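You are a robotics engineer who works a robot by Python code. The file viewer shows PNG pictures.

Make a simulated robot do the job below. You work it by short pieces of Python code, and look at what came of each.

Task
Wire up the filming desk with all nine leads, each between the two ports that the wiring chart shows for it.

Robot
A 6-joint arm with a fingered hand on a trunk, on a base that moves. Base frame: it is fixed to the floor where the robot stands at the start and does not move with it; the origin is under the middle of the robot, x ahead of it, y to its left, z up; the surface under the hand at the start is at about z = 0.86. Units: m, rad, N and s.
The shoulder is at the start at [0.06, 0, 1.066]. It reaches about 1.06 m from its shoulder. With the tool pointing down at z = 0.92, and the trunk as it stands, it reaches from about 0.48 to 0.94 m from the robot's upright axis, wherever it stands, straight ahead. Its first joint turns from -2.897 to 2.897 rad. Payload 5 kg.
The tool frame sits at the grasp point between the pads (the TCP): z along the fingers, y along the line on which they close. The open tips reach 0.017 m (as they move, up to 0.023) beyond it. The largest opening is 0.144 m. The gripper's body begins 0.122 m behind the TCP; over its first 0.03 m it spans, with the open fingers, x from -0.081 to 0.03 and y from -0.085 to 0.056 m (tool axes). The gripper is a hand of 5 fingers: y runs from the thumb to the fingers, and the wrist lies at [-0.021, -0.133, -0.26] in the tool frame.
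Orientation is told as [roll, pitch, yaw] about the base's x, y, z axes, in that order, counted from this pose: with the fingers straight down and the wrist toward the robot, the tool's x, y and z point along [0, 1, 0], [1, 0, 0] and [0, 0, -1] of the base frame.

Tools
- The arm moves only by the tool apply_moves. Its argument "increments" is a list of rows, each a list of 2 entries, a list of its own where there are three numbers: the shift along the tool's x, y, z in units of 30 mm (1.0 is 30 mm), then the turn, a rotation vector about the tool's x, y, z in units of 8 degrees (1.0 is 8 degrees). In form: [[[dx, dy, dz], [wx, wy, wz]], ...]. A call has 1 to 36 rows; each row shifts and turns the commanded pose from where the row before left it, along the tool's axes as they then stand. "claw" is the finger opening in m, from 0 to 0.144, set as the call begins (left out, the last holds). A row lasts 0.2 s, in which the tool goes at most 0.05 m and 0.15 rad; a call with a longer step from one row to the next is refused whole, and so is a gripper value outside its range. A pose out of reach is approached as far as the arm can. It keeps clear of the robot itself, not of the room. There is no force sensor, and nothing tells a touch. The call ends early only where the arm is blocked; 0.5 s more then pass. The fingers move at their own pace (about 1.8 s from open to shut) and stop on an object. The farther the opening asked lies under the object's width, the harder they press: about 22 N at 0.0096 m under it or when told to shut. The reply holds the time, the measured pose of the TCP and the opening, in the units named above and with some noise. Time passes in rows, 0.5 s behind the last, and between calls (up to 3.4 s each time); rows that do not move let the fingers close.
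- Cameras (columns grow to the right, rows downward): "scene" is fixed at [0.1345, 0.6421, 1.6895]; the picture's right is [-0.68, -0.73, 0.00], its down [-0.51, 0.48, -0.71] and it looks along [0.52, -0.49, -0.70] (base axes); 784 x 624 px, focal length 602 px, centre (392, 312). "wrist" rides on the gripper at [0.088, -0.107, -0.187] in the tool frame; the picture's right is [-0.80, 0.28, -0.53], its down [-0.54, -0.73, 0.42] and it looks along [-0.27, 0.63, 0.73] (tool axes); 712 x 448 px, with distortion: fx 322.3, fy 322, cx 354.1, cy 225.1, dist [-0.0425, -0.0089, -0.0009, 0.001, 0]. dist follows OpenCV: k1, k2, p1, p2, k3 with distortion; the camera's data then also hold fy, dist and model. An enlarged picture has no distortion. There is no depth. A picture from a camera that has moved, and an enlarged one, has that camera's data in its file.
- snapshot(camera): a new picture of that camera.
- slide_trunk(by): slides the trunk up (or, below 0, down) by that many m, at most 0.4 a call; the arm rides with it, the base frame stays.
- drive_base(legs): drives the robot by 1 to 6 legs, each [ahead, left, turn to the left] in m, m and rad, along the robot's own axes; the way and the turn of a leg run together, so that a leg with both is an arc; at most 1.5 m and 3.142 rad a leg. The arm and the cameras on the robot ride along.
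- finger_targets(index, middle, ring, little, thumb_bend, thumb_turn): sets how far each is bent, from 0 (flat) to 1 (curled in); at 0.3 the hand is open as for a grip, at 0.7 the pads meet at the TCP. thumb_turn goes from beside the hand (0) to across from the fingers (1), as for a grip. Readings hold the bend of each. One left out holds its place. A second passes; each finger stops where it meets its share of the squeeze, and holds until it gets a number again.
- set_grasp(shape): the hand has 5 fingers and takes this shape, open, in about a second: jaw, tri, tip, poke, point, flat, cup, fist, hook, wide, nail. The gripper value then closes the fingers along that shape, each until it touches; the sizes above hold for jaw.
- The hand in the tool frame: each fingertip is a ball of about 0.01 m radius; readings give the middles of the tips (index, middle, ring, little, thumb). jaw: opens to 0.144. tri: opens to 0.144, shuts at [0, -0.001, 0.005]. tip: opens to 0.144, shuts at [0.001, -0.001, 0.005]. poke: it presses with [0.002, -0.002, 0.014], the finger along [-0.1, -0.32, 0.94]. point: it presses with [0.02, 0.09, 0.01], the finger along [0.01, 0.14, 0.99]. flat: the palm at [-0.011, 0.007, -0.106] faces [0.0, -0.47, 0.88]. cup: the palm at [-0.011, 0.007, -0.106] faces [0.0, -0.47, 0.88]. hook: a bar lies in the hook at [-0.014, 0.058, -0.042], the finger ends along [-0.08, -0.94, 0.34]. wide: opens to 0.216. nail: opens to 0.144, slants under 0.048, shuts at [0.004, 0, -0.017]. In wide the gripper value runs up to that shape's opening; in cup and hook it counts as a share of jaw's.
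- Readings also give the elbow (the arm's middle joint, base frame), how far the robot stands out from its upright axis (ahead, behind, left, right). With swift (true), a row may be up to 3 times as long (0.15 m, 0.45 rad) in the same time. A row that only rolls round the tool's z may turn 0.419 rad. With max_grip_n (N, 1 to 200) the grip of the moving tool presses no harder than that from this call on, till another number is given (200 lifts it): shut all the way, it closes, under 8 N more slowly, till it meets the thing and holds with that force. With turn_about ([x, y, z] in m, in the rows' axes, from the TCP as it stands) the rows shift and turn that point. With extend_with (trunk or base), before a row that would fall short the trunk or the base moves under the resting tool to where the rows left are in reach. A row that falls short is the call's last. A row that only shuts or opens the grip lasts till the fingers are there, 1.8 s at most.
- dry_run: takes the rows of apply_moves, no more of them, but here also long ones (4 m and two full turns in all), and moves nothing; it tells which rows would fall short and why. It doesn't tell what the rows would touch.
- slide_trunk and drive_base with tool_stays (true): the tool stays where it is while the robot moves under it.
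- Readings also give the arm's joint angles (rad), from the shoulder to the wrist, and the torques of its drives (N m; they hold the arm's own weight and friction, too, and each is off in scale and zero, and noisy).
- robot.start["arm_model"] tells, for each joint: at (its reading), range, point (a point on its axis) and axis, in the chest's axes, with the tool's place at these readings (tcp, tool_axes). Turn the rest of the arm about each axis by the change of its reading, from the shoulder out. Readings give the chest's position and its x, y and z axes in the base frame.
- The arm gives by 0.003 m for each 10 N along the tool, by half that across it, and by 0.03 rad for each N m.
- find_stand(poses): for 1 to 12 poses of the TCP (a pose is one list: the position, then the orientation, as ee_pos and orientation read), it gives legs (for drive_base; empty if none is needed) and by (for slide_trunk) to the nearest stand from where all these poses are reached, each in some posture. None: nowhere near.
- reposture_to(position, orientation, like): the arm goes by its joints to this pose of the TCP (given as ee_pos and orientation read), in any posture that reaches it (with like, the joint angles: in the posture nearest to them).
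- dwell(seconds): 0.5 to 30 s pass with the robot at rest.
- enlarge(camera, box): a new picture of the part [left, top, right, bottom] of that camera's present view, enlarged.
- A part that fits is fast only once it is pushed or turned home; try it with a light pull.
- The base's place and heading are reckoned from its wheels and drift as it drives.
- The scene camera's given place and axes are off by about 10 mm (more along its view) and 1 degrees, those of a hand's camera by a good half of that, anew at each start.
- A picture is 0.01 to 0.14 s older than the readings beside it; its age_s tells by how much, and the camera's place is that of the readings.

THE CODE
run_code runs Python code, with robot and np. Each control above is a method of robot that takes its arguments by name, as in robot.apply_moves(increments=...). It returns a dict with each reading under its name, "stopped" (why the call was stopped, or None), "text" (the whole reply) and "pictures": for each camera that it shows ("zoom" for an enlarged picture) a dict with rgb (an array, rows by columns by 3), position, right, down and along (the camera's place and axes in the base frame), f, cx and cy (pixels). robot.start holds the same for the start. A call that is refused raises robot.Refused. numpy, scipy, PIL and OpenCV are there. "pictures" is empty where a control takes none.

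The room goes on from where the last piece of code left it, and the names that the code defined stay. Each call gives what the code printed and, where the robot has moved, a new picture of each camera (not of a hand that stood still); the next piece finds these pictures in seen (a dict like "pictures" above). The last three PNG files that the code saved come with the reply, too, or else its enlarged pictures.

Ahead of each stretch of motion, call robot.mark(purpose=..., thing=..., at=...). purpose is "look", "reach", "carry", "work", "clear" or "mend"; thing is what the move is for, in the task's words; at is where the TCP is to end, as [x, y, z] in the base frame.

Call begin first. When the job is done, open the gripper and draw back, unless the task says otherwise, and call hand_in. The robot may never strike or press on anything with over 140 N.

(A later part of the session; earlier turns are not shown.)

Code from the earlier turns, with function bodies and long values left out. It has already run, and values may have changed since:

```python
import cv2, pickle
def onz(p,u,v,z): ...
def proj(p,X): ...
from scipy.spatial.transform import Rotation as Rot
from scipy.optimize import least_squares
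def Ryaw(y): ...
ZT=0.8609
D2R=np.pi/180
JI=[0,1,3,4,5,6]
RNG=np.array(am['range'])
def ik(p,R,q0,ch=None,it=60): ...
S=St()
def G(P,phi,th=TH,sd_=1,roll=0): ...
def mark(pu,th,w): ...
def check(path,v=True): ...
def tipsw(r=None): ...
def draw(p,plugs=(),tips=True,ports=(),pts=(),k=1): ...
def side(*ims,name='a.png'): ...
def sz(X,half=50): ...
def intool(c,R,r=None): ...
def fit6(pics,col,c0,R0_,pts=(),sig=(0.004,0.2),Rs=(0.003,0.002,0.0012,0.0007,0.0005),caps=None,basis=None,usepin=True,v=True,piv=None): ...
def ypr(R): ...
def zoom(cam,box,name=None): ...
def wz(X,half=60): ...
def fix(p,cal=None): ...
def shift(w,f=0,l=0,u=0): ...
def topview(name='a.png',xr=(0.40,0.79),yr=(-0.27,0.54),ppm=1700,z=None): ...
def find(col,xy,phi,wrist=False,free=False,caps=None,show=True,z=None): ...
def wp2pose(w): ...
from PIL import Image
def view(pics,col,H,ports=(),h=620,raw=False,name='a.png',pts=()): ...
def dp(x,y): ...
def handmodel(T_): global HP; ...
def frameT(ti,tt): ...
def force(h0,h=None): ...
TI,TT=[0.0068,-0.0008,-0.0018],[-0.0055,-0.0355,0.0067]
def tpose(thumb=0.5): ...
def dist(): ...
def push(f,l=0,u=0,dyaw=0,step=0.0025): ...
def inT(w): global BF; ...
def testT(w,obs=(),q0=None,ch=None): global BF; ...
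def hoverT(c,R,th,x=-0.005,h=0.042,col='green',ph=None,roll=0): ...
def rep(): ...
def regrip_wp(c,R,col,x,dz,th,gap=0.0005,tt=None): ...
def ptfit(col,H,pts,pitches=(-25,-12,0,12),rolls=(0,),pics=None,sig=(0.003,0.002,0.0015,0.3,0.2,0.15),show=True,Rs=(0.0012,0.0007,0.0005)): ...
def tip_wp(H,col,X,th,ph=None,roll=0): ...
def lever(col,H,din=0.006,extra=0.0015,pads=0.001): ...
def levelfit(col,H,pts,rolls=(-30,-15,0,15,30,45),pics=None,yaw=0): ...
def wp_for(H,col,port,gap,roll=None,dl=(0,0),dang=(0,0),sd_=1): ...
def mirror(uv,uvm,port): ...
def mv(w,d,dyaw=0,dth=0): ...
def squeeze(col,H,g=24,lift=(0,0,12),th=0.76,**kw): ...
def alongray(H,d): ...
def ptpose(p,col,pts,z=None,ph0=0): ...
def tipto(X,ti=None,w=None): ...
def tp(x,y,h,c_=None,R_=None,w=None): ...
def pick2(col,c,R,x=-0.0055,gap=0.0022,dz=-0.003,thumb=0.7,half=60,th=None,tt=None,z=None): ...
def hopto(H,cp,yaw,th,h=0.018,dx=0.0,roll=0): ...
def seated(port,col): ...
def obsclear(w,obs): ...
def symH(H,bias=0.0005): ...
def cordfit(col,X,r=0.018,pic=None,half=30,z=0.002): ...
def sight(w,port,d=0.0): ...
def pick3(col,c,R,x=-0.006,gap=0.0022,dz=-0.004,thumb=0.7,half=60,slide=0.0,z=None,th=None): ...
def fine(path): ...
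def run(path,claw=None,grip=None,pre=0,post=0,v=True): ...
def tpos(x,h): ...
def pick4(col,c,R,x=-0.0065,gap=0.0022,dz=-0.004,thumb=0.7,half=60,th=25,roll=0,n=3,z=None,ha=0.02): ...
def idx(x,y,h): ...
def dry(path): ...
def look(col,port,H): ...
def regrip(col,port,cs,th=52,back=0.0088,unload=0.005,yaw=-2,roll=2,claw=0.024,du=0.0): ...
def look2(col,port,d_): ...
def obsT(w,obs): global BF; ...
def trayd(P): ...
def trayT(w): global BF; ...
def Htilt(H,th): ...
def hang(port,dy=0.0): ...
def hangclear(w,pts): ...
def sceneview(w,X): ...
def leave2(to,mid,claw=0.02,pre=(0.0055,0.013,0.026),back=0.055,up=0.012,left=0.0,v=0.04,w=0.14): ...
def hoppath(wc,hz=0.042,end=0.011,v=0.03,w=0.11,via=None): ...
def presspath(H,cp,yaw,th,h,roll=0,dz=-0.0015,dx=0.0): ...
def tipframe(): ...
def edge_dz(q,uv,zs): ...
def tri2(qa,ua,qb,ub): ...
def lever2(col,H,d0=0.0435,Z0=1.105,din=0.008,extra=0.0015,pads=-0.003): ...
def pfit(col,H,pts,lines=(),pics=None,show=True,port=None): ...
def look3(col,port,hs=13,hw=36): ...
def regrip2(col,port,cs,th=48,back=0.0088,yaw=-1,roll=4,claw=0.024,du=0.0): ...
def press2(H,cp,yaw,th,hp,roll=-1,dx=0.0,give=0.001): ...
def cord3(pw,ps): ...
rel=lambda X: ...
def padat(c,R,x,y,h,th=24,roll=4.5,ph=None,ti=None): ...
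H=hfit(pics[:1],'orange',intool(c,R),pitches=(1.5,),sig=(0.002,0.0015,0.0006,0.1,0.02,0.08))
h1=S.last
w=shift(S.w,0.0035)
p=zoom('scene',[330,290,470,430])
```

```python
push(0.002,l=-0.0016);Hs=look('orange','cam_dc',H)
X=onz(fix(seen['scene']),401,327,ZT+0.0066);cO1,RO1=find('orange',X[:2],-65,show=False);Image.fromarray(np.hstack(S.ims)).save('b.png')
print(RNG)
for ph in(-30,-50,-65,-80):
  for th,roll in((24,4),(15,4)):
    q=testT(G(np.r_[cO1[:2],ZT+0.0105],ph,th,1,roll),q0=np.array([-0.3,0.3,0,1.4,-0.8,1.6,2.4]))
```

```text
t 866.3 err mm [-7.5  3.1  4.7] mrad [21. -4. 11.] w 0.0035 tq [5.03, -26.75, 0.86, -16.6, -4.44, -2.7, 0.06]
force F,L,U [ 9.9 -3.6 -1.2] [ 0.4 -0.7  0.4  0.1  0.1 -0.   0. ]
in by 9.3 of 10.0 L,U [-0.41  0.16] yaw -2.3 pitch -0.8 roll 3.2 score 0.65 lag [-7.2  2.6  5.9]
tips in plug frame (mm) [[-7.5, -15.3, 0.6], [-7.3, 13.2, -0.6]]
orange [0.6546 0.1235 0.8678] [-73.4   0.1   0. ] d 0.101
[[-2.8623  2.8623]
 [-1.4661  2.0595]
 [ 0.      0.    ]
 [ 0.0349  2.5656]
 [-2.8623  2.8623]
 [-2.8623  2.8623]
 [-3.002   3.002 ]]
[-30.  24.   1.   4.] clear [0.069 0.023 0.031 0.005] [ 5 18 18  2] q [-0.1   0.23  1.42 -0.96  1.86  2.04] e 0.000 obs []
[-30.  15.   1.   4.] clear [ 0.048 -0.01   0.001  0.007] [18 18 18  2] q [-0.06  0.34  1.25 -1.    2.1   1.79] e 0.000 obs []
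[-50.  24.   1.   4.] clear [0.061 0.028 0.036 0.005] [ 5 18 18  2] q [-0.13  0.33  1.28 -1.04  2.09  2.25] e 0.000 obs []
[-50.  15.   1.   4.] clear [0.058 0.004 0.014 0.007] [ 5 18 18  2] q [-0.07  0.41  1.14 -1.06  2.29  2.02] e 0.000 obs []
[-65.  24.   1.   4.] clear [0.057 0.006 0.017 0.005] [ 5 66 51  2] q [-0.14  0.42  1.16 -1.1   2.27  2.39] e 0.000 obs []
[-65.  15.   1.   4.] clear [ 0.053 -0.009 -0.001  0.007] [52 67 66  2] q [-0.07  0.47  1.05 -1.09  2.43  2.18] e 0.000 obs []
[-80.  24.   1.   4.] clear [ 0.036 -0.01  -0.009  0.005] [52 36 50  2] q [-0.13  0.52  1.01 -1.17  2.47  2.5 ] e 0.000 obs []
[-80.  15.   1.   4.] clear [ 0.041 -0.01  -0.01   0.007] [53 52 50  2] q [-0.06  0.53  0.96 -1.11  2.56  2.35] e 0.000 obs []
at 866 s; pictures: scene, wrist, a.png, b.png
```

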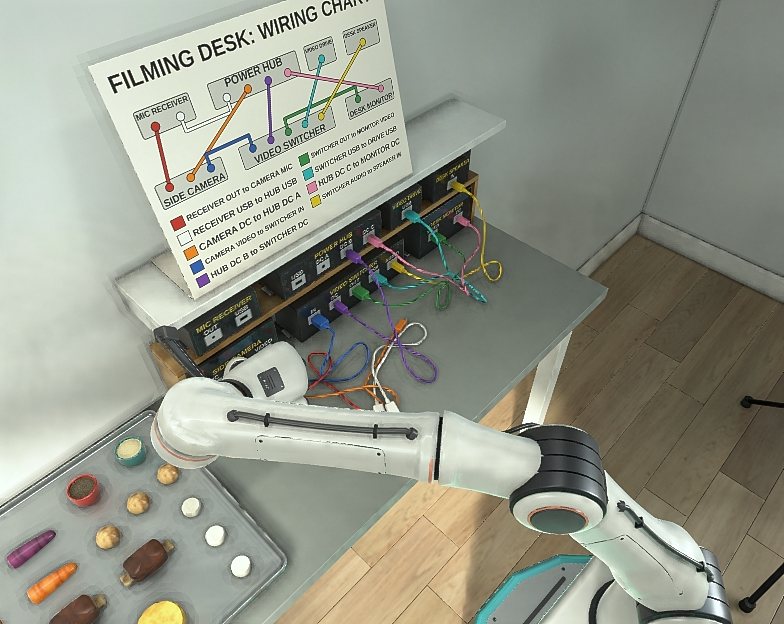

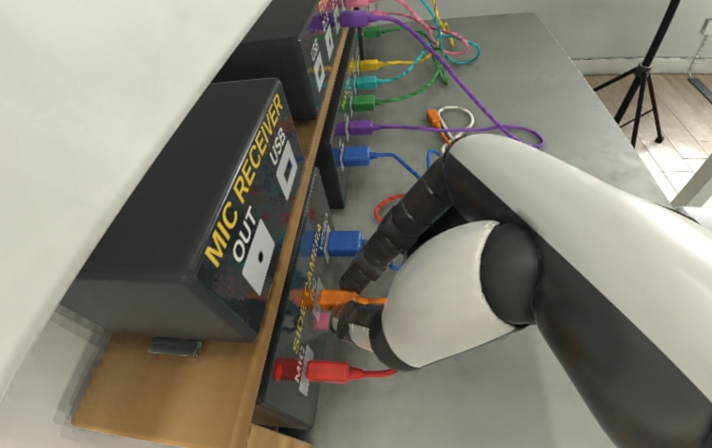

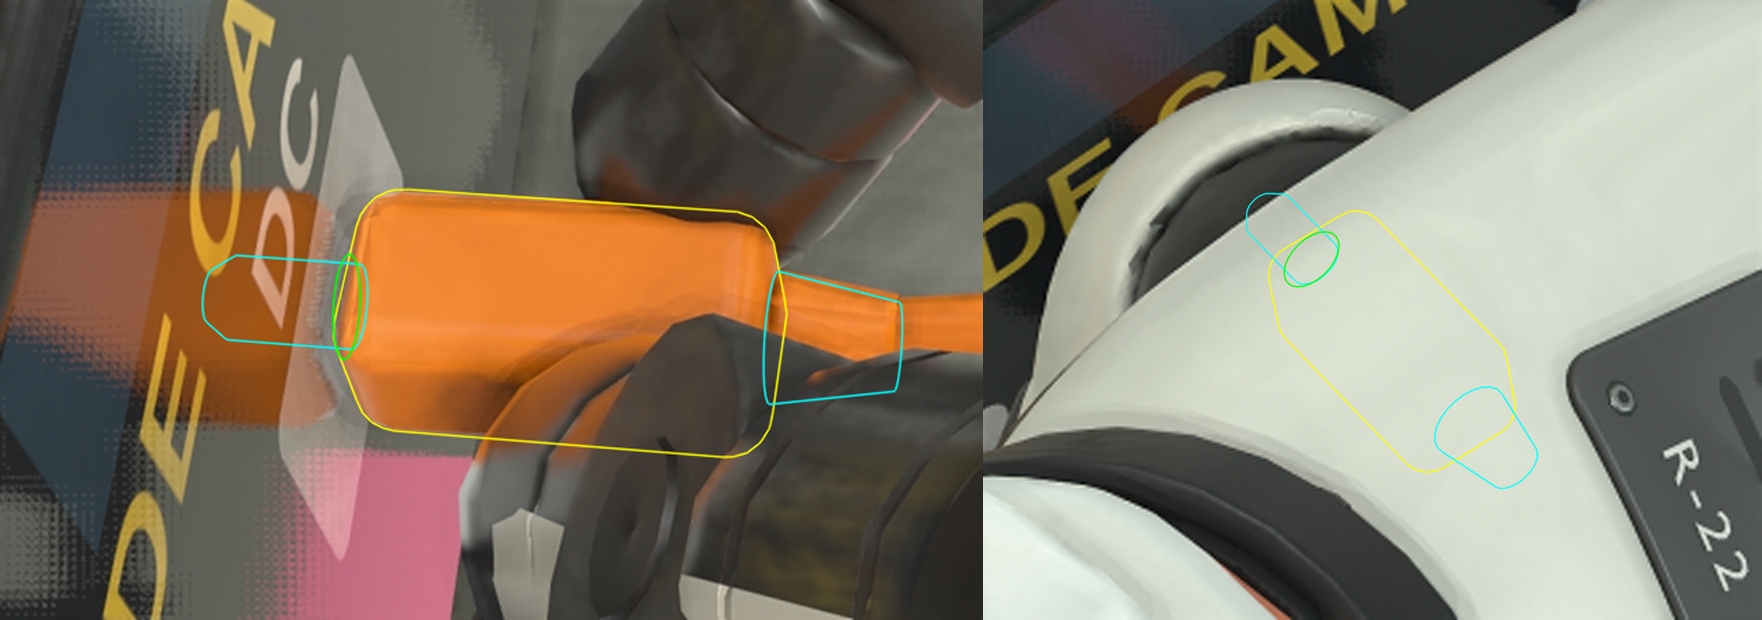

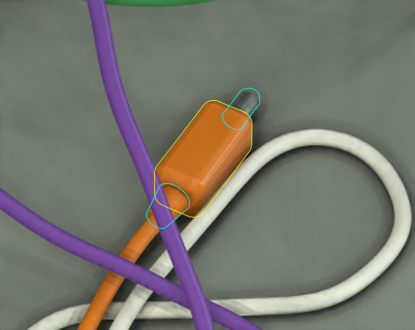

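```python
import inspect
print(S.w,S.last['ee_pos'],S.last['fingertips'])
r=robot.snapshot(camera='scene');Image.fromarray(r['pictures']['scene']['rgb']).save('a.png')
```

```text
[ 0.7299  0.4025  0.9018 -0.5245 40.0912  1.      0.935 ] [np.float64(0.7179391744213677), np.float64(0.4011930209477606), np.float64(0.9108843813755713)] [[0.002, 0.0118, 0.0059], [-0.0127, -0.0026, -0.0835], [-0.0354, -0.0056, -0.0934], [-0.0521, -0.0072, -0.1004], [-0.0023, -0.0163, 0.0044]]
at 866 s; pictures: a.png
```

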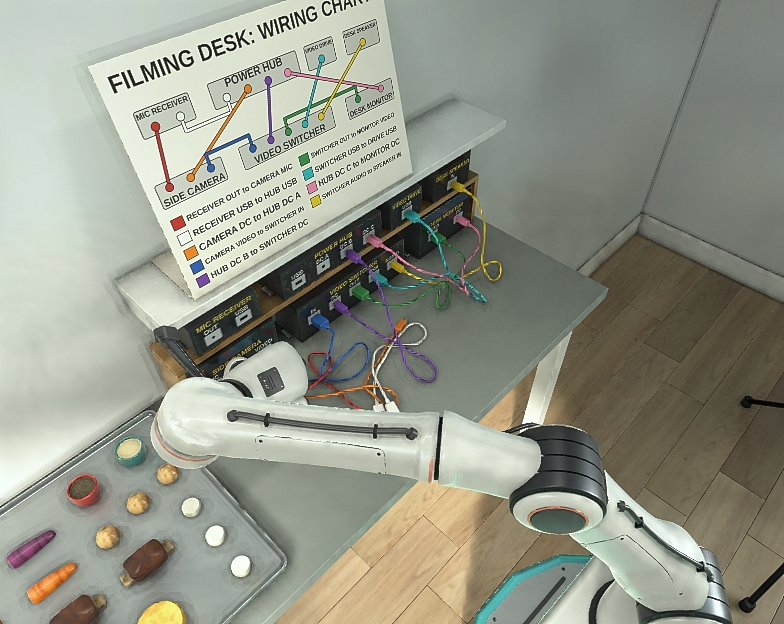

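```python
topview('a.png',xr=(0.44,0.79),yr=(0.0,0.40),ppm=2800)
p=zoom('scene',[290,280,460,420],'b.png')
```

```text
at 866 s; pictures: a.png, b.png
```

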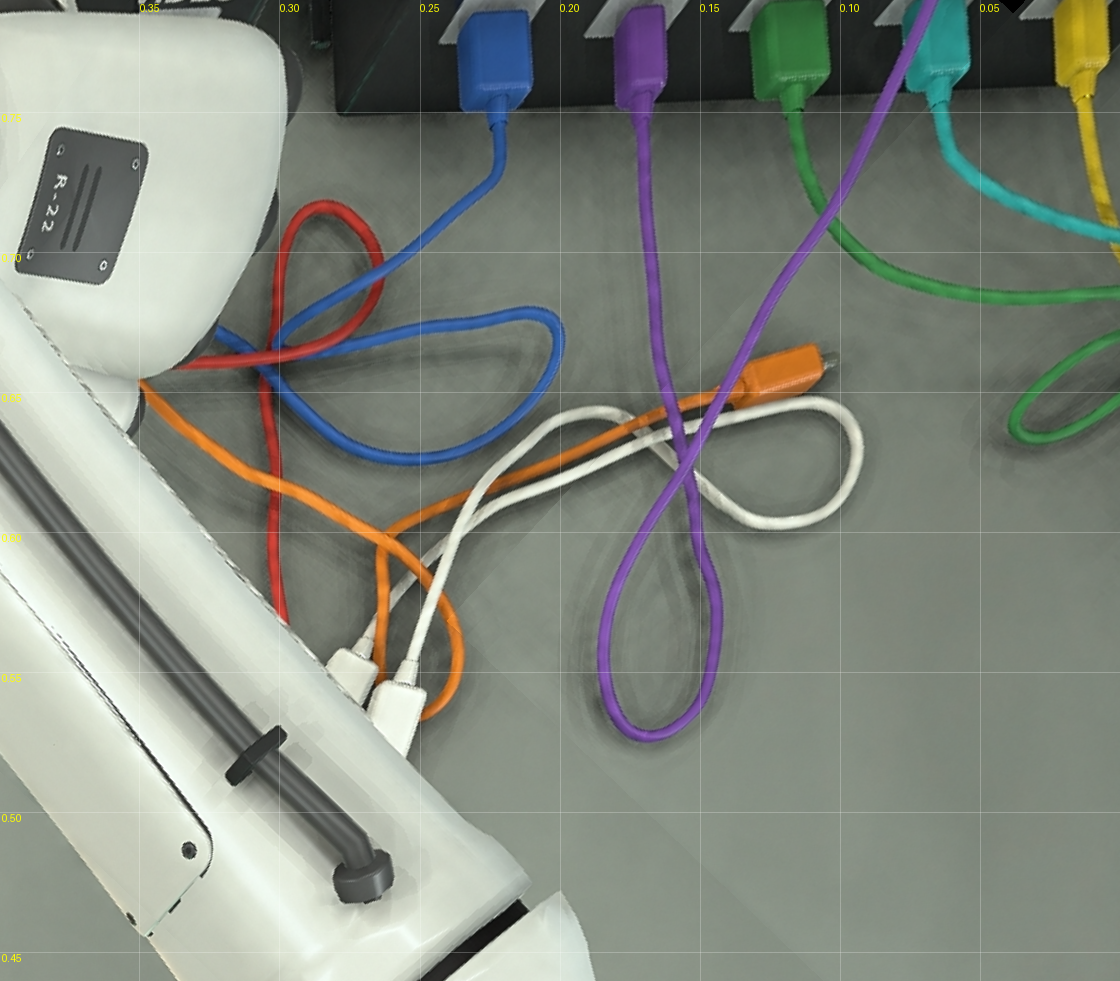

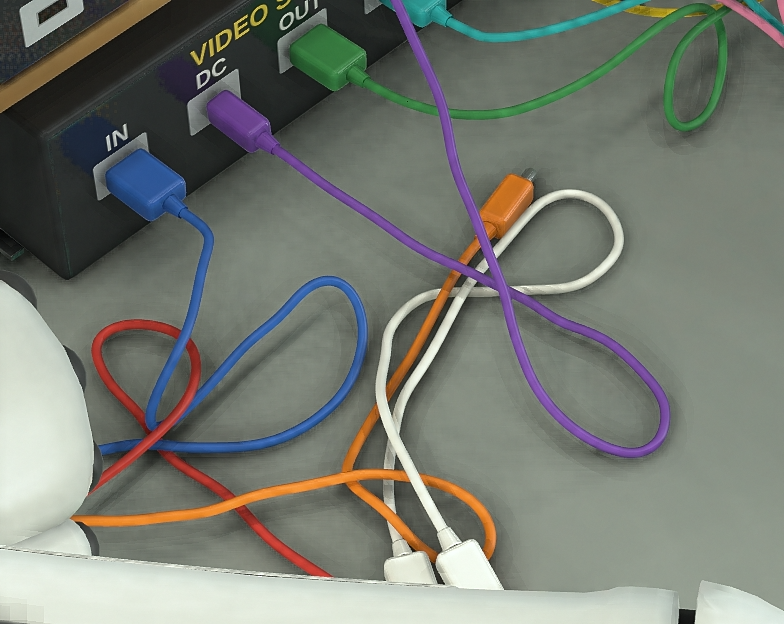

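```python
cW0=np.array([0.533,0.260,ZT+0.006]);RW0=Ryaw(163*D2R)
wh=hoverT(cW0,RW0,24,col='white',h=0.05,x=-0.004,roll=3);print(wh);testT(wh)
to=inT(wh);print(to)
mid=[G([0.645,0.375,0.965],22,31,1,2),G([0.615,0.32,0.975],90,22,1,2),G([0.56,0.27,0.945],148,22,1,3)]
path=leave2(to,mid,back=0.05,up=0.010);check(path);dry(path)
q=np.array(S.last['joint angles']);ch=np.array(S.last['chest position'])
for a in path:
    p,R=wp2pose(a);q,e=ik(p,R,q,ch);print(a.round(3),q[JI].round(2))
```

```text
[  0.5379   0.2624   0.9112 163.      24.       1.       3.    ]
[163.  24.   1.   3.] clear [0.075 0.048 0.05  0.046] [15 54 52  2] q [-0.08  0.34  1.17 -0.31  2.06 -1.45] e 0.000 obs []
[  0.5431   0.2733   0.9036 159.0822  22.2019   1.      23.2926]
rows 28 clear rack/shelf/chart/table [0.006 0.005 0.049 0.036] [(0, 1), (0, 18), (0, 18), (27, 2)] lim 0.80 q6 1.07 dq 0.26 err 0.0000 [-0.08  0.34  1.17 -0.31  2.06 -1.45]
dry: every row is in reach
[ 0.724  0.403  0.903 -0.524 40.091  1.     0.935] [-0.68  0.59  1.   -1.54  2.01  1.98]
[ 0.717  0.403  0.903 -0.524 40.091  1.     0.935] [-0.69  0.57  1.03 -1.54  2.01  2.  ]
[ 0.704  0.402  0.903 -0.524 40.091  1.     0.935] [-0.7   0.53  1.09 -1.53  2.    2.02]
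[ 0.685  0.401  0.909 -0.524 40.091  1.     0.935] [-0.72  0.48  1.16 -1.54  2.01  2.04]
[ 0.662  0.393  0.933  4.056 37.901  1.     1.24 ] [-0.72  0.37  1.24 -1.5   1.98  1.97]
[ 0.654  0.386  0.95  11.104 34.782  1.     1.644] [-0.7   0.28  1.29 -1.42  1.89  1.85]
[ 0.648  0.379  0.962 18.31  32.044  1.     1.941] [-0.67  0.21  1.34 -1.35  1.8   1.74]
[ 0.642  0.371  0.966 25.783 30.175  1.     2.   ] [-0.63  0.14  1.4  -1.26  1.68  1.65]
[ 0.638  0.365  0.968 33.349 28.597  1.     2.   ] [-0.59  0.08  1.47 -1.17  1.56  1.55]
[ 0.634  0.358  0.97  40.94  27.128  1.     2.   ] [-0.55  0.03  1.51 -1.08  1.44  1.43]
[ 0.631  0.352  0.972 48.561 25.792  1.     2.   ] [-0.5  -0.01  1.55 -0.97  1.34  1.29]
[ 0.629  0.346  0.973 56.213 24.613  1.     2.   ] [-0.45 -0.04  1.57 -0.85  1.24  1.12]
[ 0.626  0.34   0.974 63.896 23.618  1.     2.   ] [-0.39 -0.07  1.59 -0.71  1.16  0.94]
[ 0.624  0.335  0.974 71.612 22.833  1.     2.   ] [-0.33 -0.08  1.6  -0.56  1.1   0.72]
[ 0.621  0.329  0.975 79.356 22.29   1.     2.   ] [-0.26 -0.08  1.6  -0.4   1.07  0.49]
[ 0.617  0.322  0.975 87.124 22.022  1.     2.   ] [-0.2  -0.08  1.59 -0.23  1.07  0.24]
[ 0.612  0.316  0.975 94.903 22.     1.     2.005] [-0.13 -0.07  1.58 -0.08  1.1  -0.02]
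[  0.606   0.308   0.973 102.688  22.      1.      2.033] [-0.08 -0.04  1.56  0.04  1.16 -0.27]
[  0.599   0.3     0.971 110.471  22.      1.      2.087] [-0.02 -0.01  1.53  0.12  1.26 -0.5 ]
[  0.592   0.292   0.968 118.254  22.      1.      2.168] [ 0.02  0.02  1.5   0.17  1.36 -0.72]
[  0.585   0.285   0.964 126.035  22.      1.      2.285] [ 0.06  0.07  1.46  0.19  1.48 -0.91]
[  0.577   0.278   0.959 133.816  22.      1.      2.449] [ 0.08  0.11  1.42  0.19  1.6  -1.09]
[  0.568   0.272   0.952 141.598  22.      1.      2.689] [ 0.09  0.15  1.38  0.16  1.72 -1.26]
[  0.558   0.27    0.943 149.311  22.003   1.      3.364] [ 0.09  0.2   1.35  0.11  1.83 -1.42]
[  0.552   0.27    0.929 154.064  22.062   1.      9.383] [ 0.04  0.25  1.28 -0.03  1.92 -1.46]
[  0.547   0.271   0.916 156.975  22.135   1.     16.606] [-0.03  0.3   1.22 -0.18  2.   -1.46]
[  0.544   0.273   0.907 158.525  22.183   1.     21.428] [-0.07  0.33  1.19 -0.28  2.04 -1.45]
[  0.543   0.273   0.904 159.082  22.202   1.     23.293] [-0.08  0.34  1.17 -0.31  2.06 -1.45]
at 866 s; pictures: scene, wrist
```

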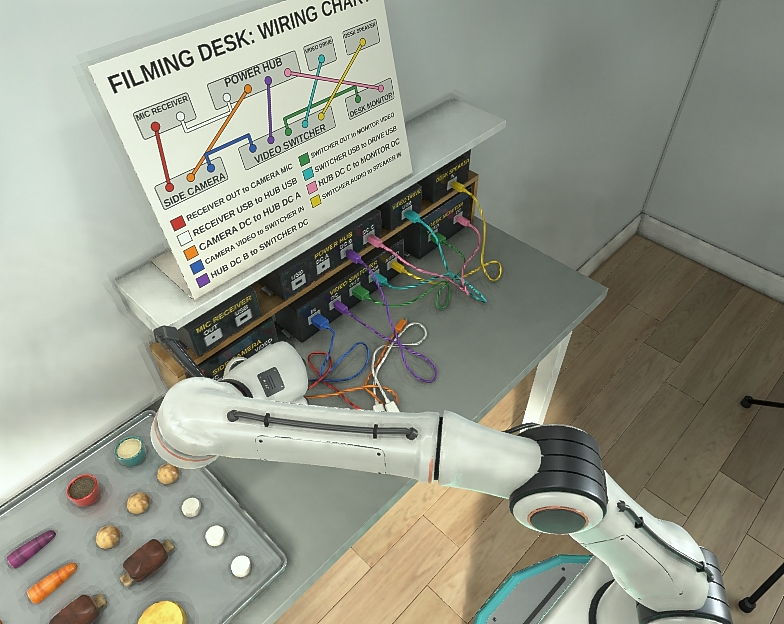

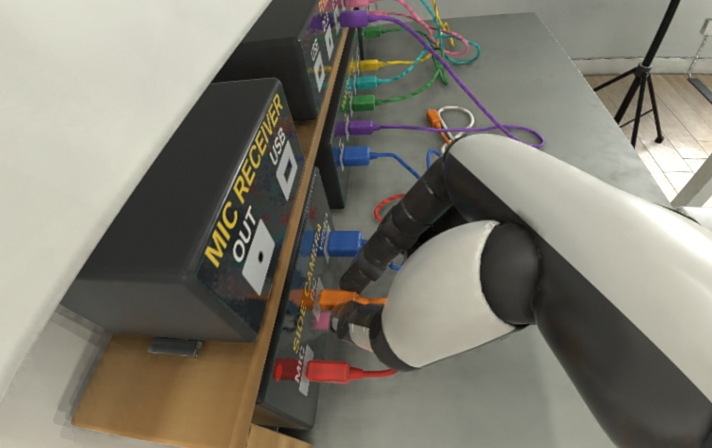

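```python
mark('clear','orange lead',path[4]);r=run(path[:6],claw=0.021,grip=10)
S.thing='white lead';mark('reach',S.thing,to);r=run(path[6:]);print(r['stopped'])
frameT(TI,TT);handmodel(True);tpose(0.53)
side(wz(cW0,80)['rgb'],sz(cW0,45)['rgb']) if False else None
view([wz(cW0,80),sz(cW0,45)],'white',intool(cW0,RW0))
```

```text
t 868.6 err mm [-2.  -1.5  4.3] mrad [16. -3.  3.] w 0.0229 tq [0.05, -22.17, 0.92, -17.2, -2.93, -1.24, -0.32]
t 874.1 err mm [ 0.  -0.3  2.6] mrad [12. -5.  8.] w 0.0229 tq [-0.78, -24.41, 0.7, -16.4, 1.7, 0.83, -0.21]
None
t 875.4 [0.007, -0.0001, -0.0012] [-0.0022, -0.0429, 0.0051]
at 875 s; pictures: scene, wrist, a.png
```

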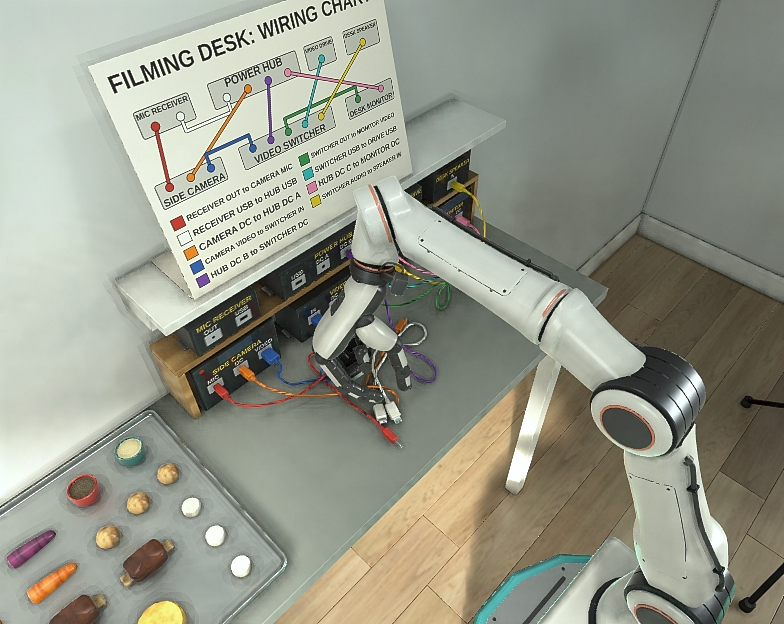

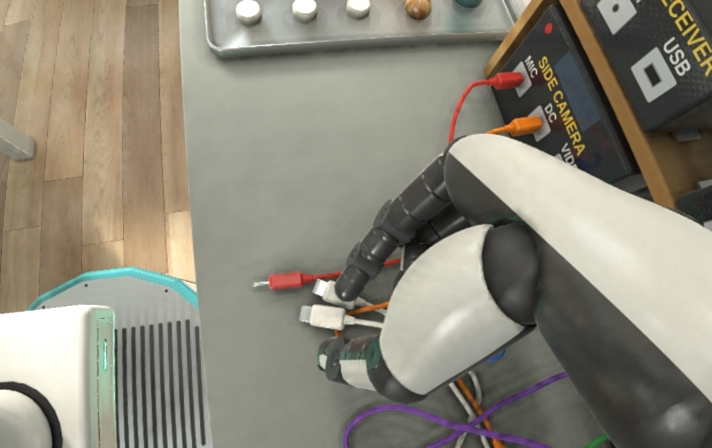

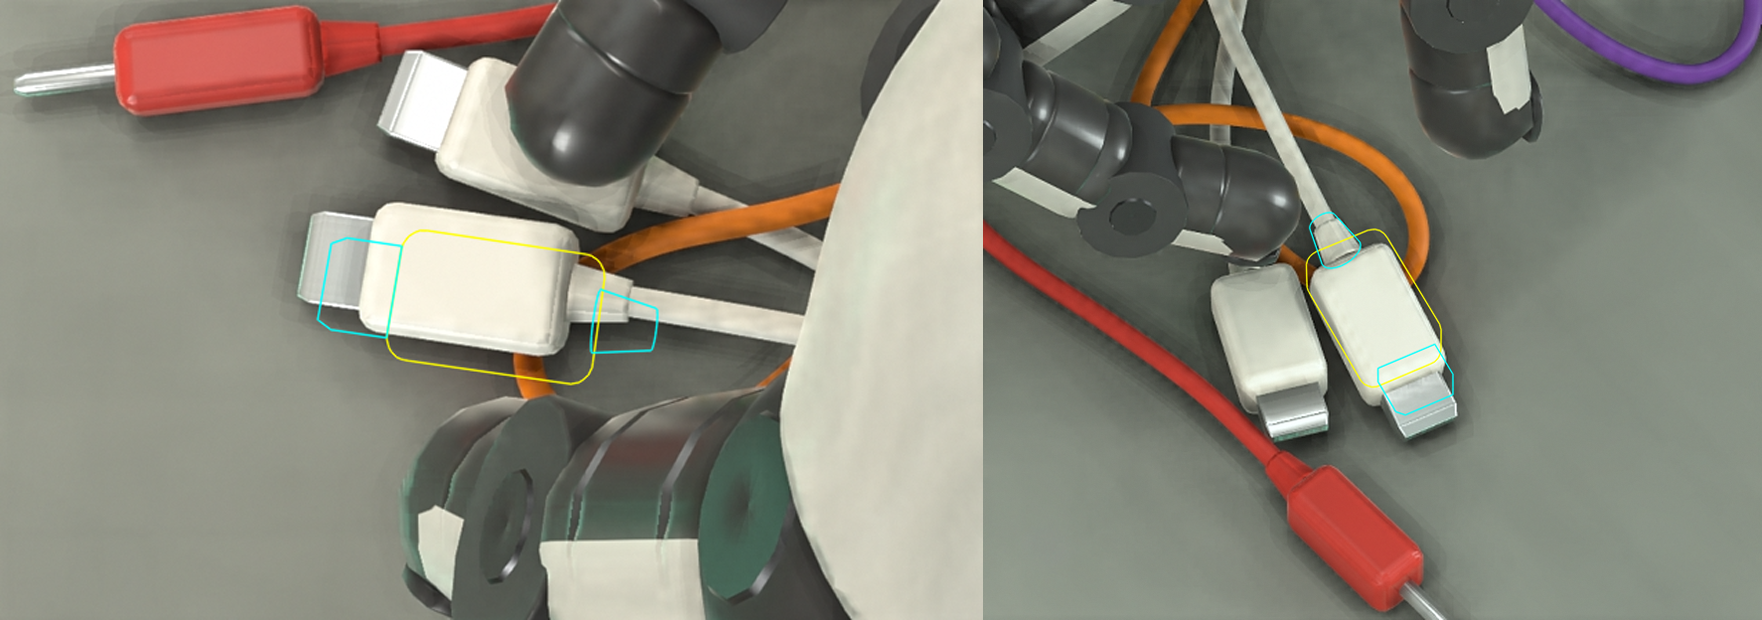

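```python
pics=S.pics
def tri(uw,us):
    Pw,Ps=fix(S.pics[0]),fix(S.pics[1]);a=dp(*uw)[1];b=dp(*us)[1]
    so=least_squares(lambda X:np.r_[(proj(Pw,X)-a)/Pw['f']*np.linalg.norm(X-Pw['position']),(proj(Ps,X)-b)/Ps['f']*np.linalg.norm(X-Ps['position'])]*1000,onz(Pw,a[0],a[1],ZT+0.01),x_scale=0.001)
    return so.x,np.abs(so.fun).max()
for nm,uw,us in[('W0 tip',(304,257),(1431,427)),('W0 relief',(630,303),(1328,222)),('W1 tip',(391,93),(1299,428)),('R1 tip',(15,84),(1455,632))]:
    X,e=tri(uw,us);print(nm,X.round(4),'h %.1f'%(1000*(X[2]-ZT)),'e %.1f'%e)
print(tipsw()[[0,4]])
```

```text
W0 tip [0.5076 0.2701 0.8651] h 3.8 e 0.7
W0 relief [0.5497 0.2573 0.8756] h 14.3 e 0.9
W1 tip [0.5221 0.2901 0.87  ] h 8.8 e 0.5
R1 tip [0.4718 0.2987 0.8683] h 7.0 e 0.8
[[0.5432 0.2807 0.9122]
 [0.5273 0.2401 0.9195]]
at 875 s; pictures: none, as the robot has not moved
```

```python
def fitw(c,R,pics,col='white',sig=(0.002,0.002,0.002,0.2,0.1,0.1)):
    return fit6(pics,col,c,R,sig=sig,Rs=(0.0012,0.0008,0.0005))
def Rypr(y,p=0,r=0): return Rot.from_euler('ZYX',[y*D2R,p*D2R,r*D2R]).as_matrix()
cW0,RW0=fitw(np.array([0.5295,0.2635,ZT+0.0088]),Rypr(163,10),pics)
cW1,RW1=fitw(np.array([0.5415,0.2775,ZT+0.0065]),Rypr(147,-3),pics)
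cR1,RR1=fit6(pics,'red',np.array([0.4993,0.2985,ZT+0.0063]),Rypr(180),sig=(0.002,0.002,0.001,0.2,0.05,0.1),Rs=(0.0015,0.001,0.0006))
for c,R in((cW0,RW0),(cW1,RW1),(cR1,RR1)): print(c,'h %.1f'%(1000*(c[2]-ZT)),ypr(R))
side(*[cv2.resize(i,None,fx=620/i.shape[0],fy=620/i.shape[0]) for i in [draw(p,[('white',cW0,RW0),('white',cW1,RW1),('red',cR1,RR1)],tips=True) for p in pics]])
print('W1 in W0 frame',(1000*(cW1-cW0)@Ryaw(ypr(RW0)[0]*D2R)).round(1))
```

```text
fit d [-0.9 -0.6  3.7] [1.7 4.  0.3] +- [0.1 0.1 0.4] [1.5 1.6 0.4] n [117, 74, 92, 76] rms 0.13
fit d [-0.1 -1.3 -1.6] [ 1.4 -3.4  3.9] +- [0.2 0.1 0.3] [1.6 0.8 0.4] n [1, 73, 119, 59] rms 0.1
fit d [-0.6  0.3  1.7] [ 1.7  1.5 -1.4] +- [0.2 0.1 0.2] [1.3 1.1 0.3] n [115, 82, 100, 37] rms 0.12
[0.5299 0.264  0.8738] h 12.6 [163.4  14.    1.8]
[0.5422 0.2786 0.8661] h 4.9 [150.9  -6.5   1.1]
[0.4999 0.2982 0.8693] h 8.0 [178.7   1.5   1.7]
W1 in W0 frame [ -7.7 -17.4  -7.7]
at 875 s; pictures: a.png
```

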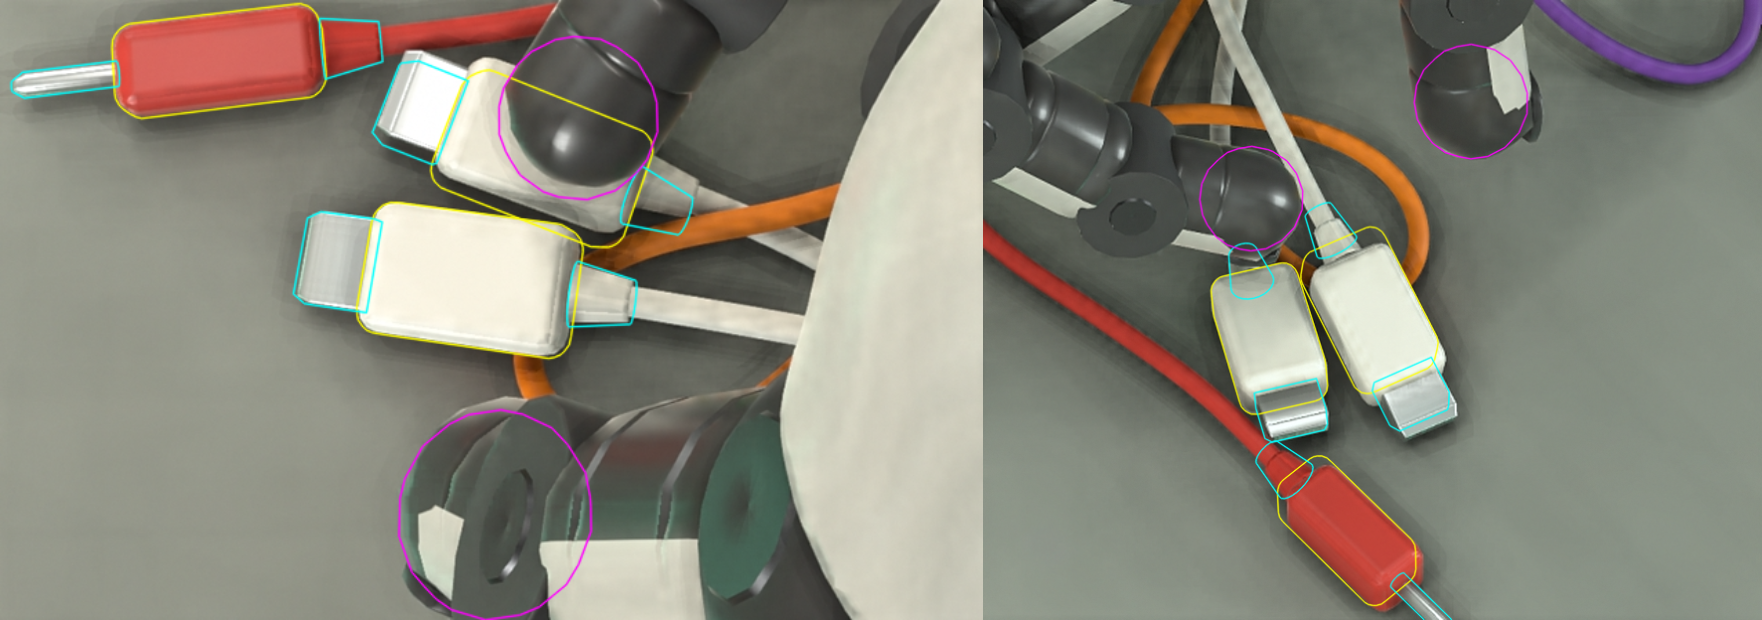

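```python
cW1[2]=ZT+0.006;RW1=Ryaw(149*D2R);cW1[:2]+=np.array([0.0002,0.0008])
F0=Ryaw(163.4*D2R);cF=np.r_[cW0[:2],ZT+0.006]
o=(cW1+RW1@np.array([0.003,0.0005,0])-cF)@F0;print(o)
a=padat(cF,F0,o[0],o[1],0.033,roll=10);b=padat(cF,F0,o[0],o[1],0.0178,roll=12)
path=[(S.w+a)/2,a,a+(b-a)*0.6,a+(b-a)*0.9,b];check(path);obsT(b,[('white',cW0,RW0)])
mark('work','white lead',b);S.h0=S.last;run(path);rep()
view([wz(cW0,70),sz(cW0,36)],'white',intool(cW0,RW0))
```

```text
[-0.0046 -0.0185  0.    ]
rows 5 clear rack/shelf/chart/table [0.073 0.025 0.034 0.006] [(4, 17), (4, 52), (4, 36), (4, 9)] lim 0.79 q6 2.04 dq 0.07 err 0.0000 [-0.16  0.38  1.2  -0.44  2.04 -1.38]
white [(0, np.float64(0.0), [-5.0, -19.0, 2.0]), (1, np.float64(1.1), [-6.0, 19.0, 9.0]), (12, np.float64(17.8), [-70.0, -25.0, 17.0])]
t 876.9 err mm [-1.   0.3  2.7] mrad [21. -6.  2.] w 0.0264 tq [-0.83, -23.09, 1.15, -16.27, 0.89, 0.42, -0.21]
876.9 [0.0074, -0.0046, -0.0027] [-0.003, -0.043, 0.0043] [0.74, 1.0, 1.0, 1.0, 0.6, 1.0] F [ 0.1 -1.1 -2.3] h [20.6 31.2] dist 40.4 0.0264
at 877 s; pictures: scene, wrist, a.png
```

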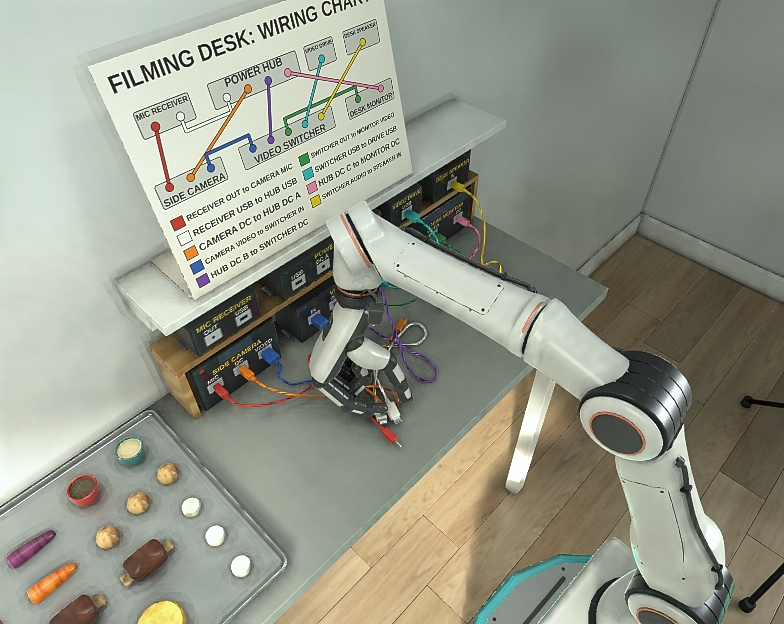

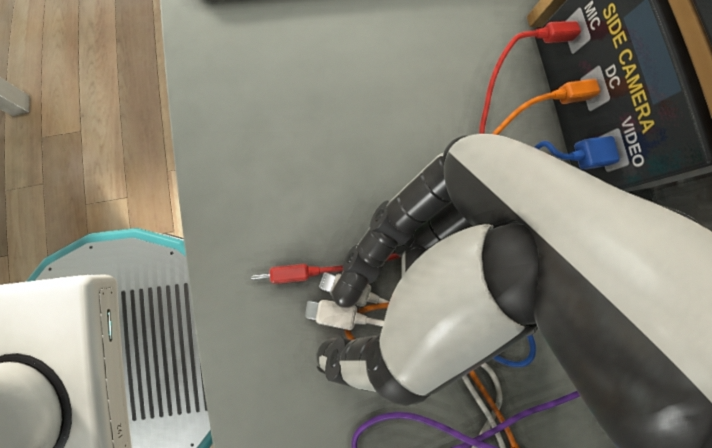

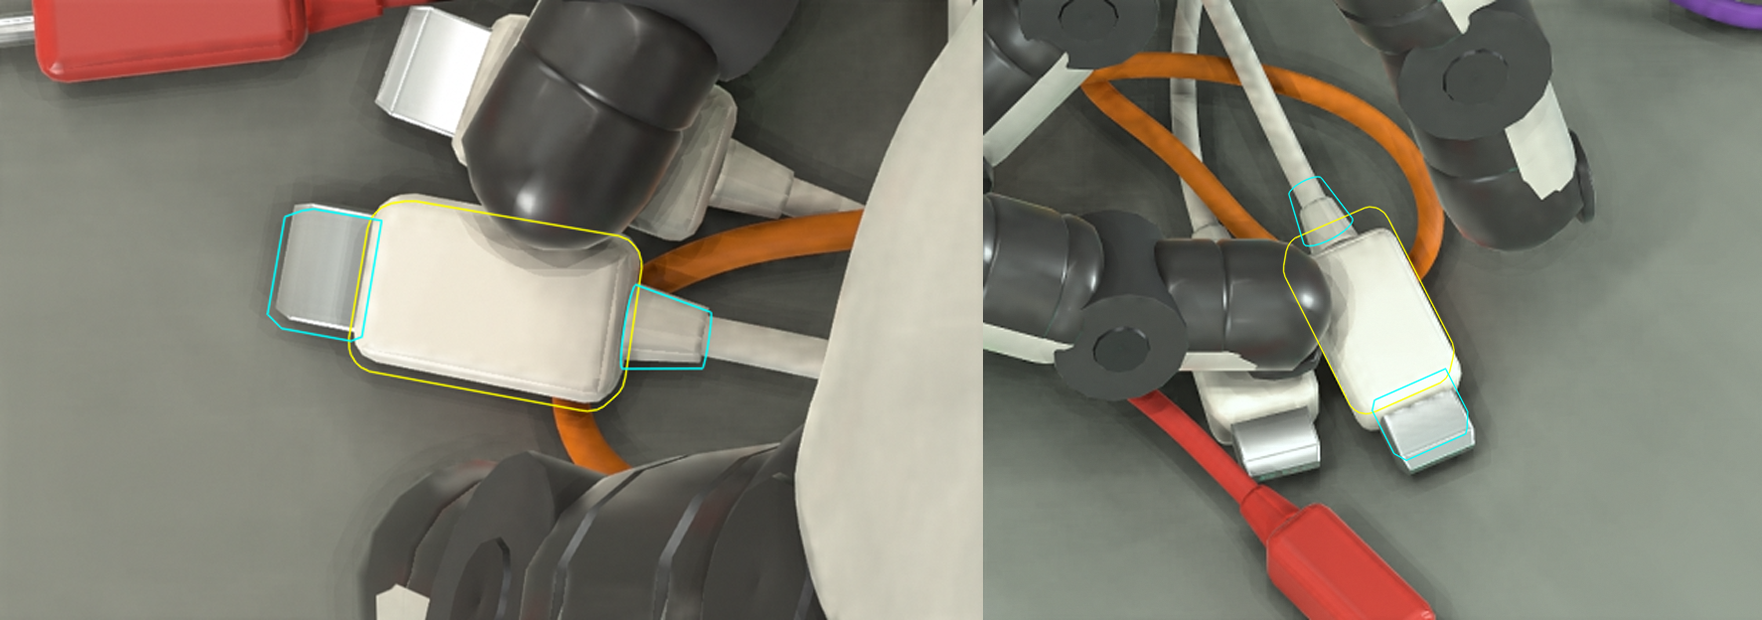

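```python
print(((tipsw()[[0,4]]-cF)@F0*1000).round(1))
d=-F0[:,1]*0.023-F0[:,0]*0.002;w0=S.w.copy()
path=[mv(w0,1000*d*f+np.array([0,0,-0.8])) for f in(0.12,0.4,0.7,0.92,1)];check(path);run(path);rep()
print(((tipsw()[[0,4]]-cF)@F0*1000).round(1))
view([wz(cW0+np.array([0.005,0.012,0]),75),sz(cW0+np.array([0.005,0.012,0]),38)],'white',intool(cW0,RW0))
```

```text
[[ -2.9 -15.7  14.6]
 [ -1.1  23.3  25.2]]
rows 5 clear rack/shelf/chart/table [0.063 0.017 0.025 0.006] [(4, 17), (4, 37), (4, 36), (0, 9)] lim 0.81 q6 2.04 dq 0.02 err 0.0000 [-0.19  0.42  1.14 -0.45  2.05 -1.35]
t 878.5 err mm [-0.6  1.   2.8] mrad [19. -3.  1.] w 0.0292 tq [-0.56, -25.29, 0.97, -16.8, 0.91, 0.83, -0.28]
878.5 [0.0079, -0.0015, -0.0018] [-0.003, -0.043, 0.0043] [0.74, 1.0, 1.0, 1.0, 0.6, 1.0] F [-1.  -1.9  1. ] h [17.8 30.6] dist 43.3 0.0292
[[ -5.  -42.   11.8]
 [ -3.2  -0.6  24.6]]
at 879 s; pictures: scene, wrist, a.png
```

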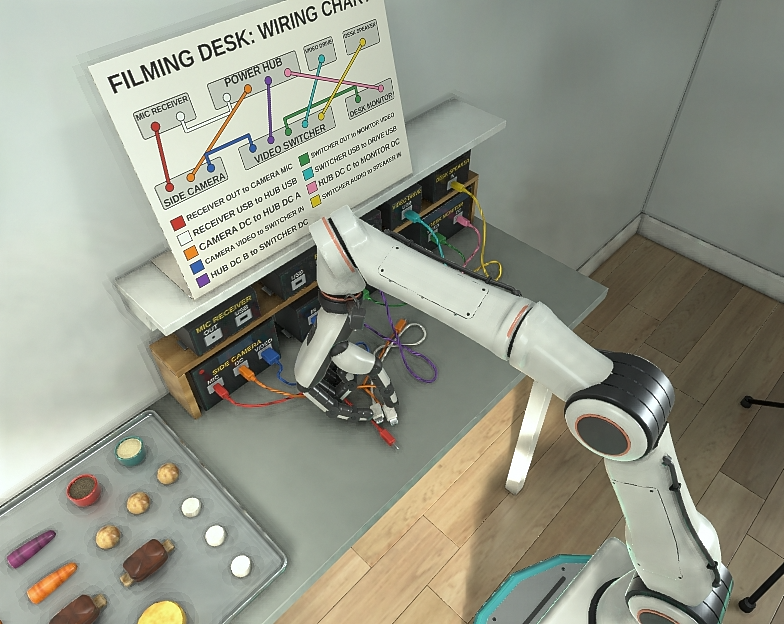

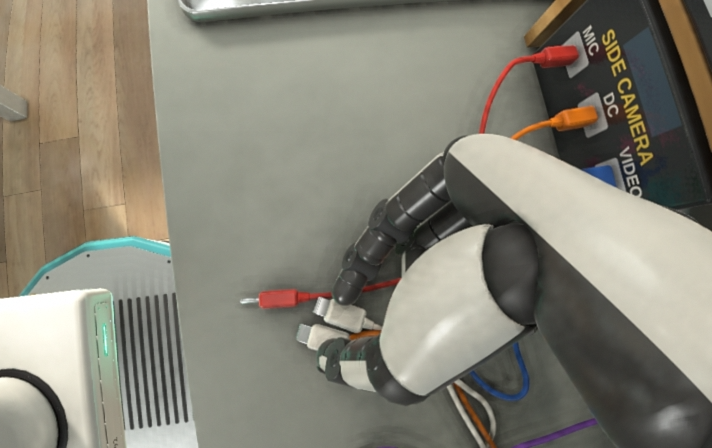

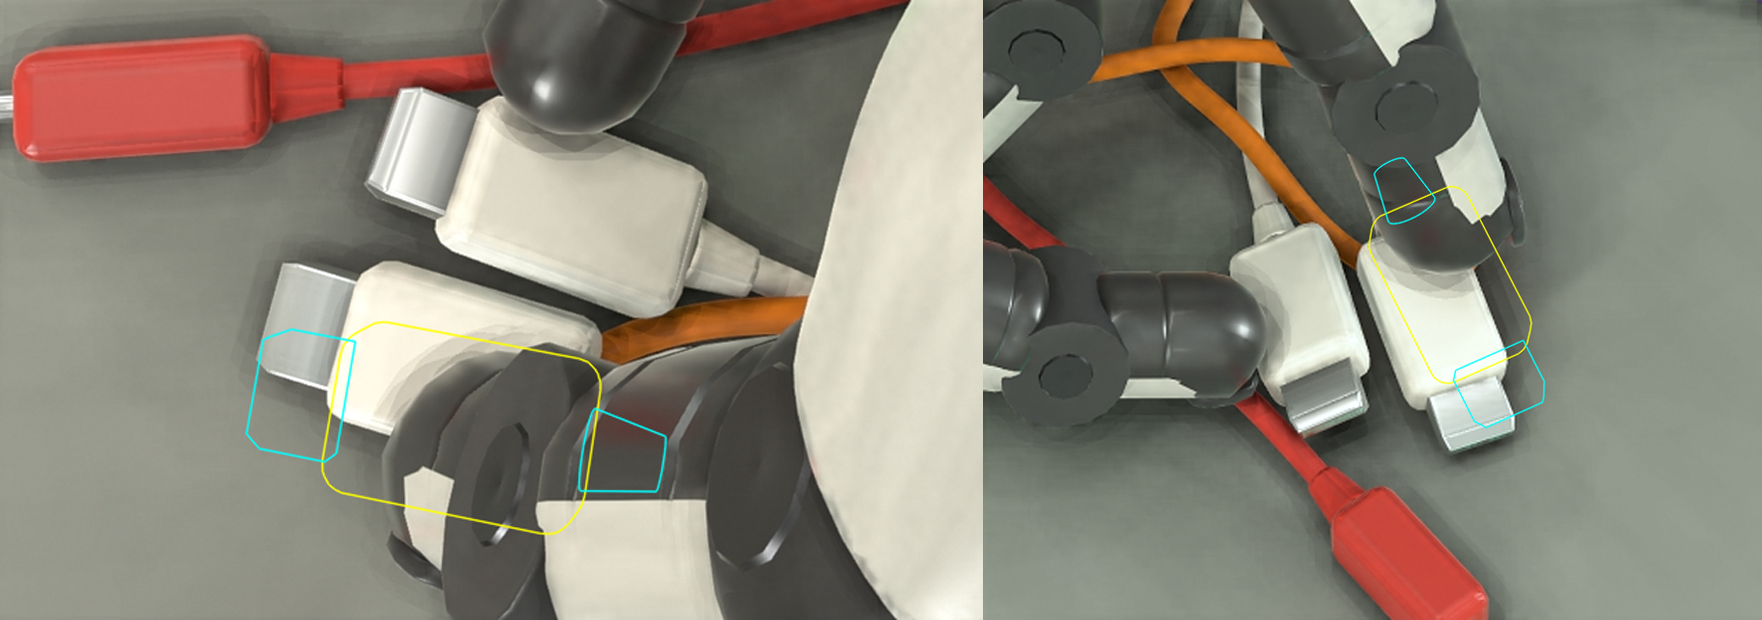

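```python
pics=S.pics
for nm,uw,us in[('W0 tip',(270,318),(1481,443)),('W1 tip',(385,137),(1332,421)),('W1 relief',(757,270),(1270,208))]:
    X,e=tri(uw,us);print(nm,X.round(4),'h %.1f'%(1000*(X[2]-ZT)),'e %.1f'%e)
cW0,RW0=fitw(np.array([0.5315,0.2685,ZT+0.0088]),Rypr(159,10),pics,sig=(0.002,0.002,0.001,0.1,0.05,0.1))
cW1,RW1=fitw(np.array([0.5420,0.2845,ZT+0.0068]),Rypr(150,-5),pics,sig=(0.002,0.002,0.001,0.1,0.05,0.1))
for c,R in((cW0,RW0),(cW1,RW1)): print(c,'h %.1f'%(1000*(c[2]-ZT)),ypr(R))
side(*[cv2.resize(i,None,fx=620/i.shape[0],fy=620/i.shape[0]) for i in [draw(p,[('white',cW0,RW0),('white',cW1,RW1)],tips=True) for p in pics]])
F0=Ryaw(ypr(RW0)[0]*D2R);cF=np.r_[cW0[:2],ZT+0.006];print('W1 in W0 frame',(1000*(cW1-cF)@F0).round(1),((tipsw()[[0,4]]-cF)@F0*1000).round(1))
```

```text
W0 tip [0.5097 0.2766 0.8639] h 2.6 e 0.1
W1 tip [0.525  0.2951 0.8725] h 11.2 e 0.7
W1 relief [0.5645 0.2731 0.8677] h 6.5 e 1.1
fit d [ 0.4  1.1 -0.7] [ 1.5  0.1 -2.6] +- [0.1 0.1 0.6] [2.3 1.9 0.6] n [6, 79, 94, 73] rms 0.13
fit d [-1.3 -0.6  0.4] [-3.4  1.2  0.2] +- [0.5 0.2 0.7] [3.3 1.3 0.6] n [47, 51, 70, 62] rms 0.19
[0.5309 0.2675 0.8693] h 8.1 [156.3  10.1   1.1]
[0.5434 0.2843 0.8684] h 7.1 [150.1  -3.8  -3.4]
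W1 in W0 frame [ -4.8 -20.5   1.1] [[ -0.2 -38.7  11.8]
 [ -3.6   2.6  24.6]]
at 879 s; pictures: a.png
```

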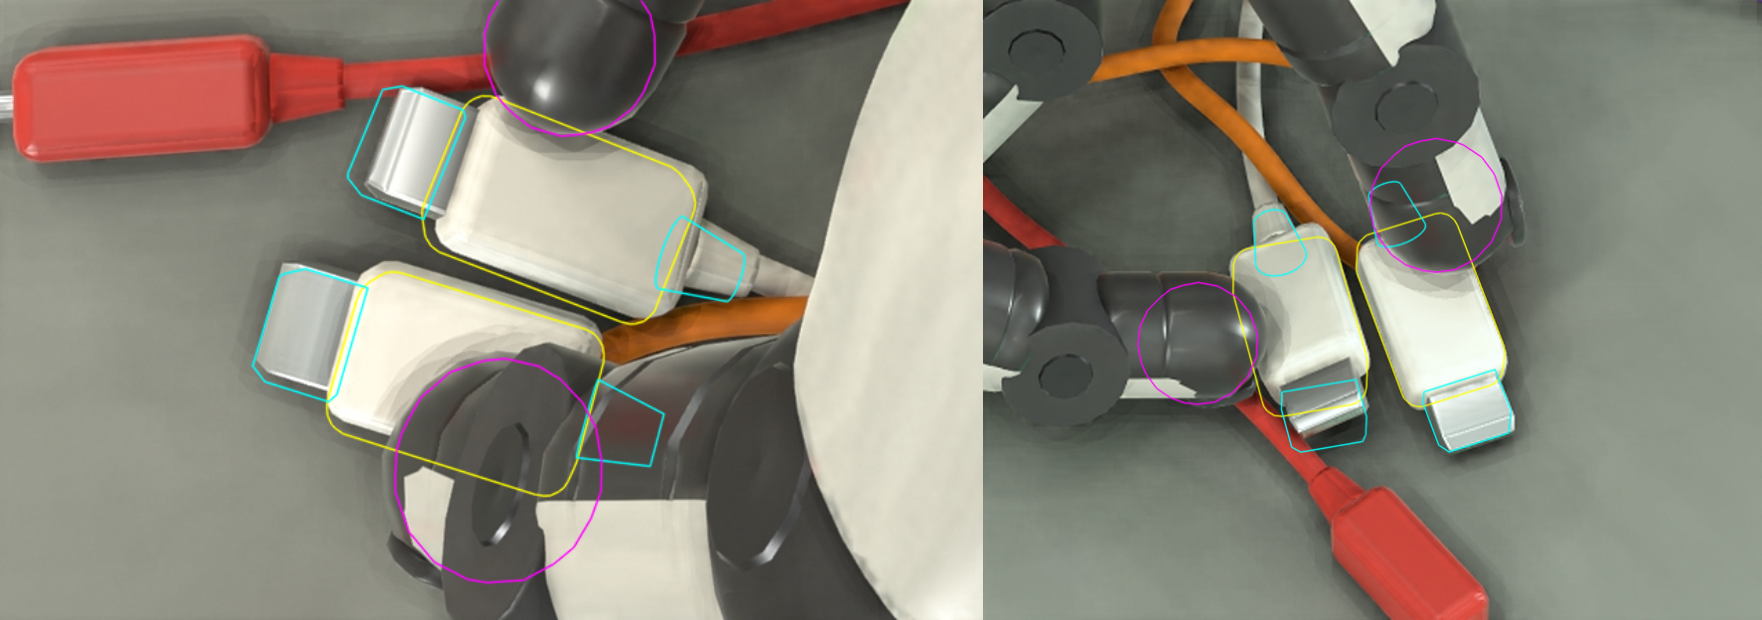

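```python
path=[padat(cF,F0,x/1000,y/1000,h/1000,roll=ro,ph=ph) for x,y,h,ro,ph in[(-10,-39,19,12,162),(-25,-33,20,12,160),(-33,-20,19,12,157),(-32,-10,15.5,12,154),(-31,0,13,12,150),(-29.5,9,13,11,146),(-29,13,13.5,10,144)]]
check(path);mark('work','white lead',path[-1]);S.h0=S.last;run(path);rep()
print(((tipsw()[[0,4]]-cF)@F0*1000).round(1))
X=cW0+np.array([0.005,-0.003,0]);view([wz(X,85),sz(X,42)],'white',intool(cW0,RW0))
```

```text
rows 7 clear rack/shelf/chart/table [0.045 0.001 0.009 0.001] [(1, 17), (1, 53), (1, 36), (4, 9)] lim 0.77 q6 1.89 dq 0.07 err 0.0000 [-0.03  0.32  1.29 -0.32  1.89 -1.11]
t 880.8 err mm [-2.3 -1.1  0.9] mrad [16. -3.  1.] w 0.028 tq [-0.9, -23.41, 0.42, -16.78, 1.03, 0.57, -0.16]
880.8 [0.0081, -0.0035, -0.0028] [-0.003, -0.043, 0.0043] [0.74, 1.0, 1.0, 1.0, 0.6, 1.0] F [ 1.4  1.1 -2.1] h [14.1 23.9] dist 41.6 0.028
[[-27.8  16.8   8.1]
 [-17.8  56.   17.9]]
at 881 s; pictures: scene, wrist, a.png
```

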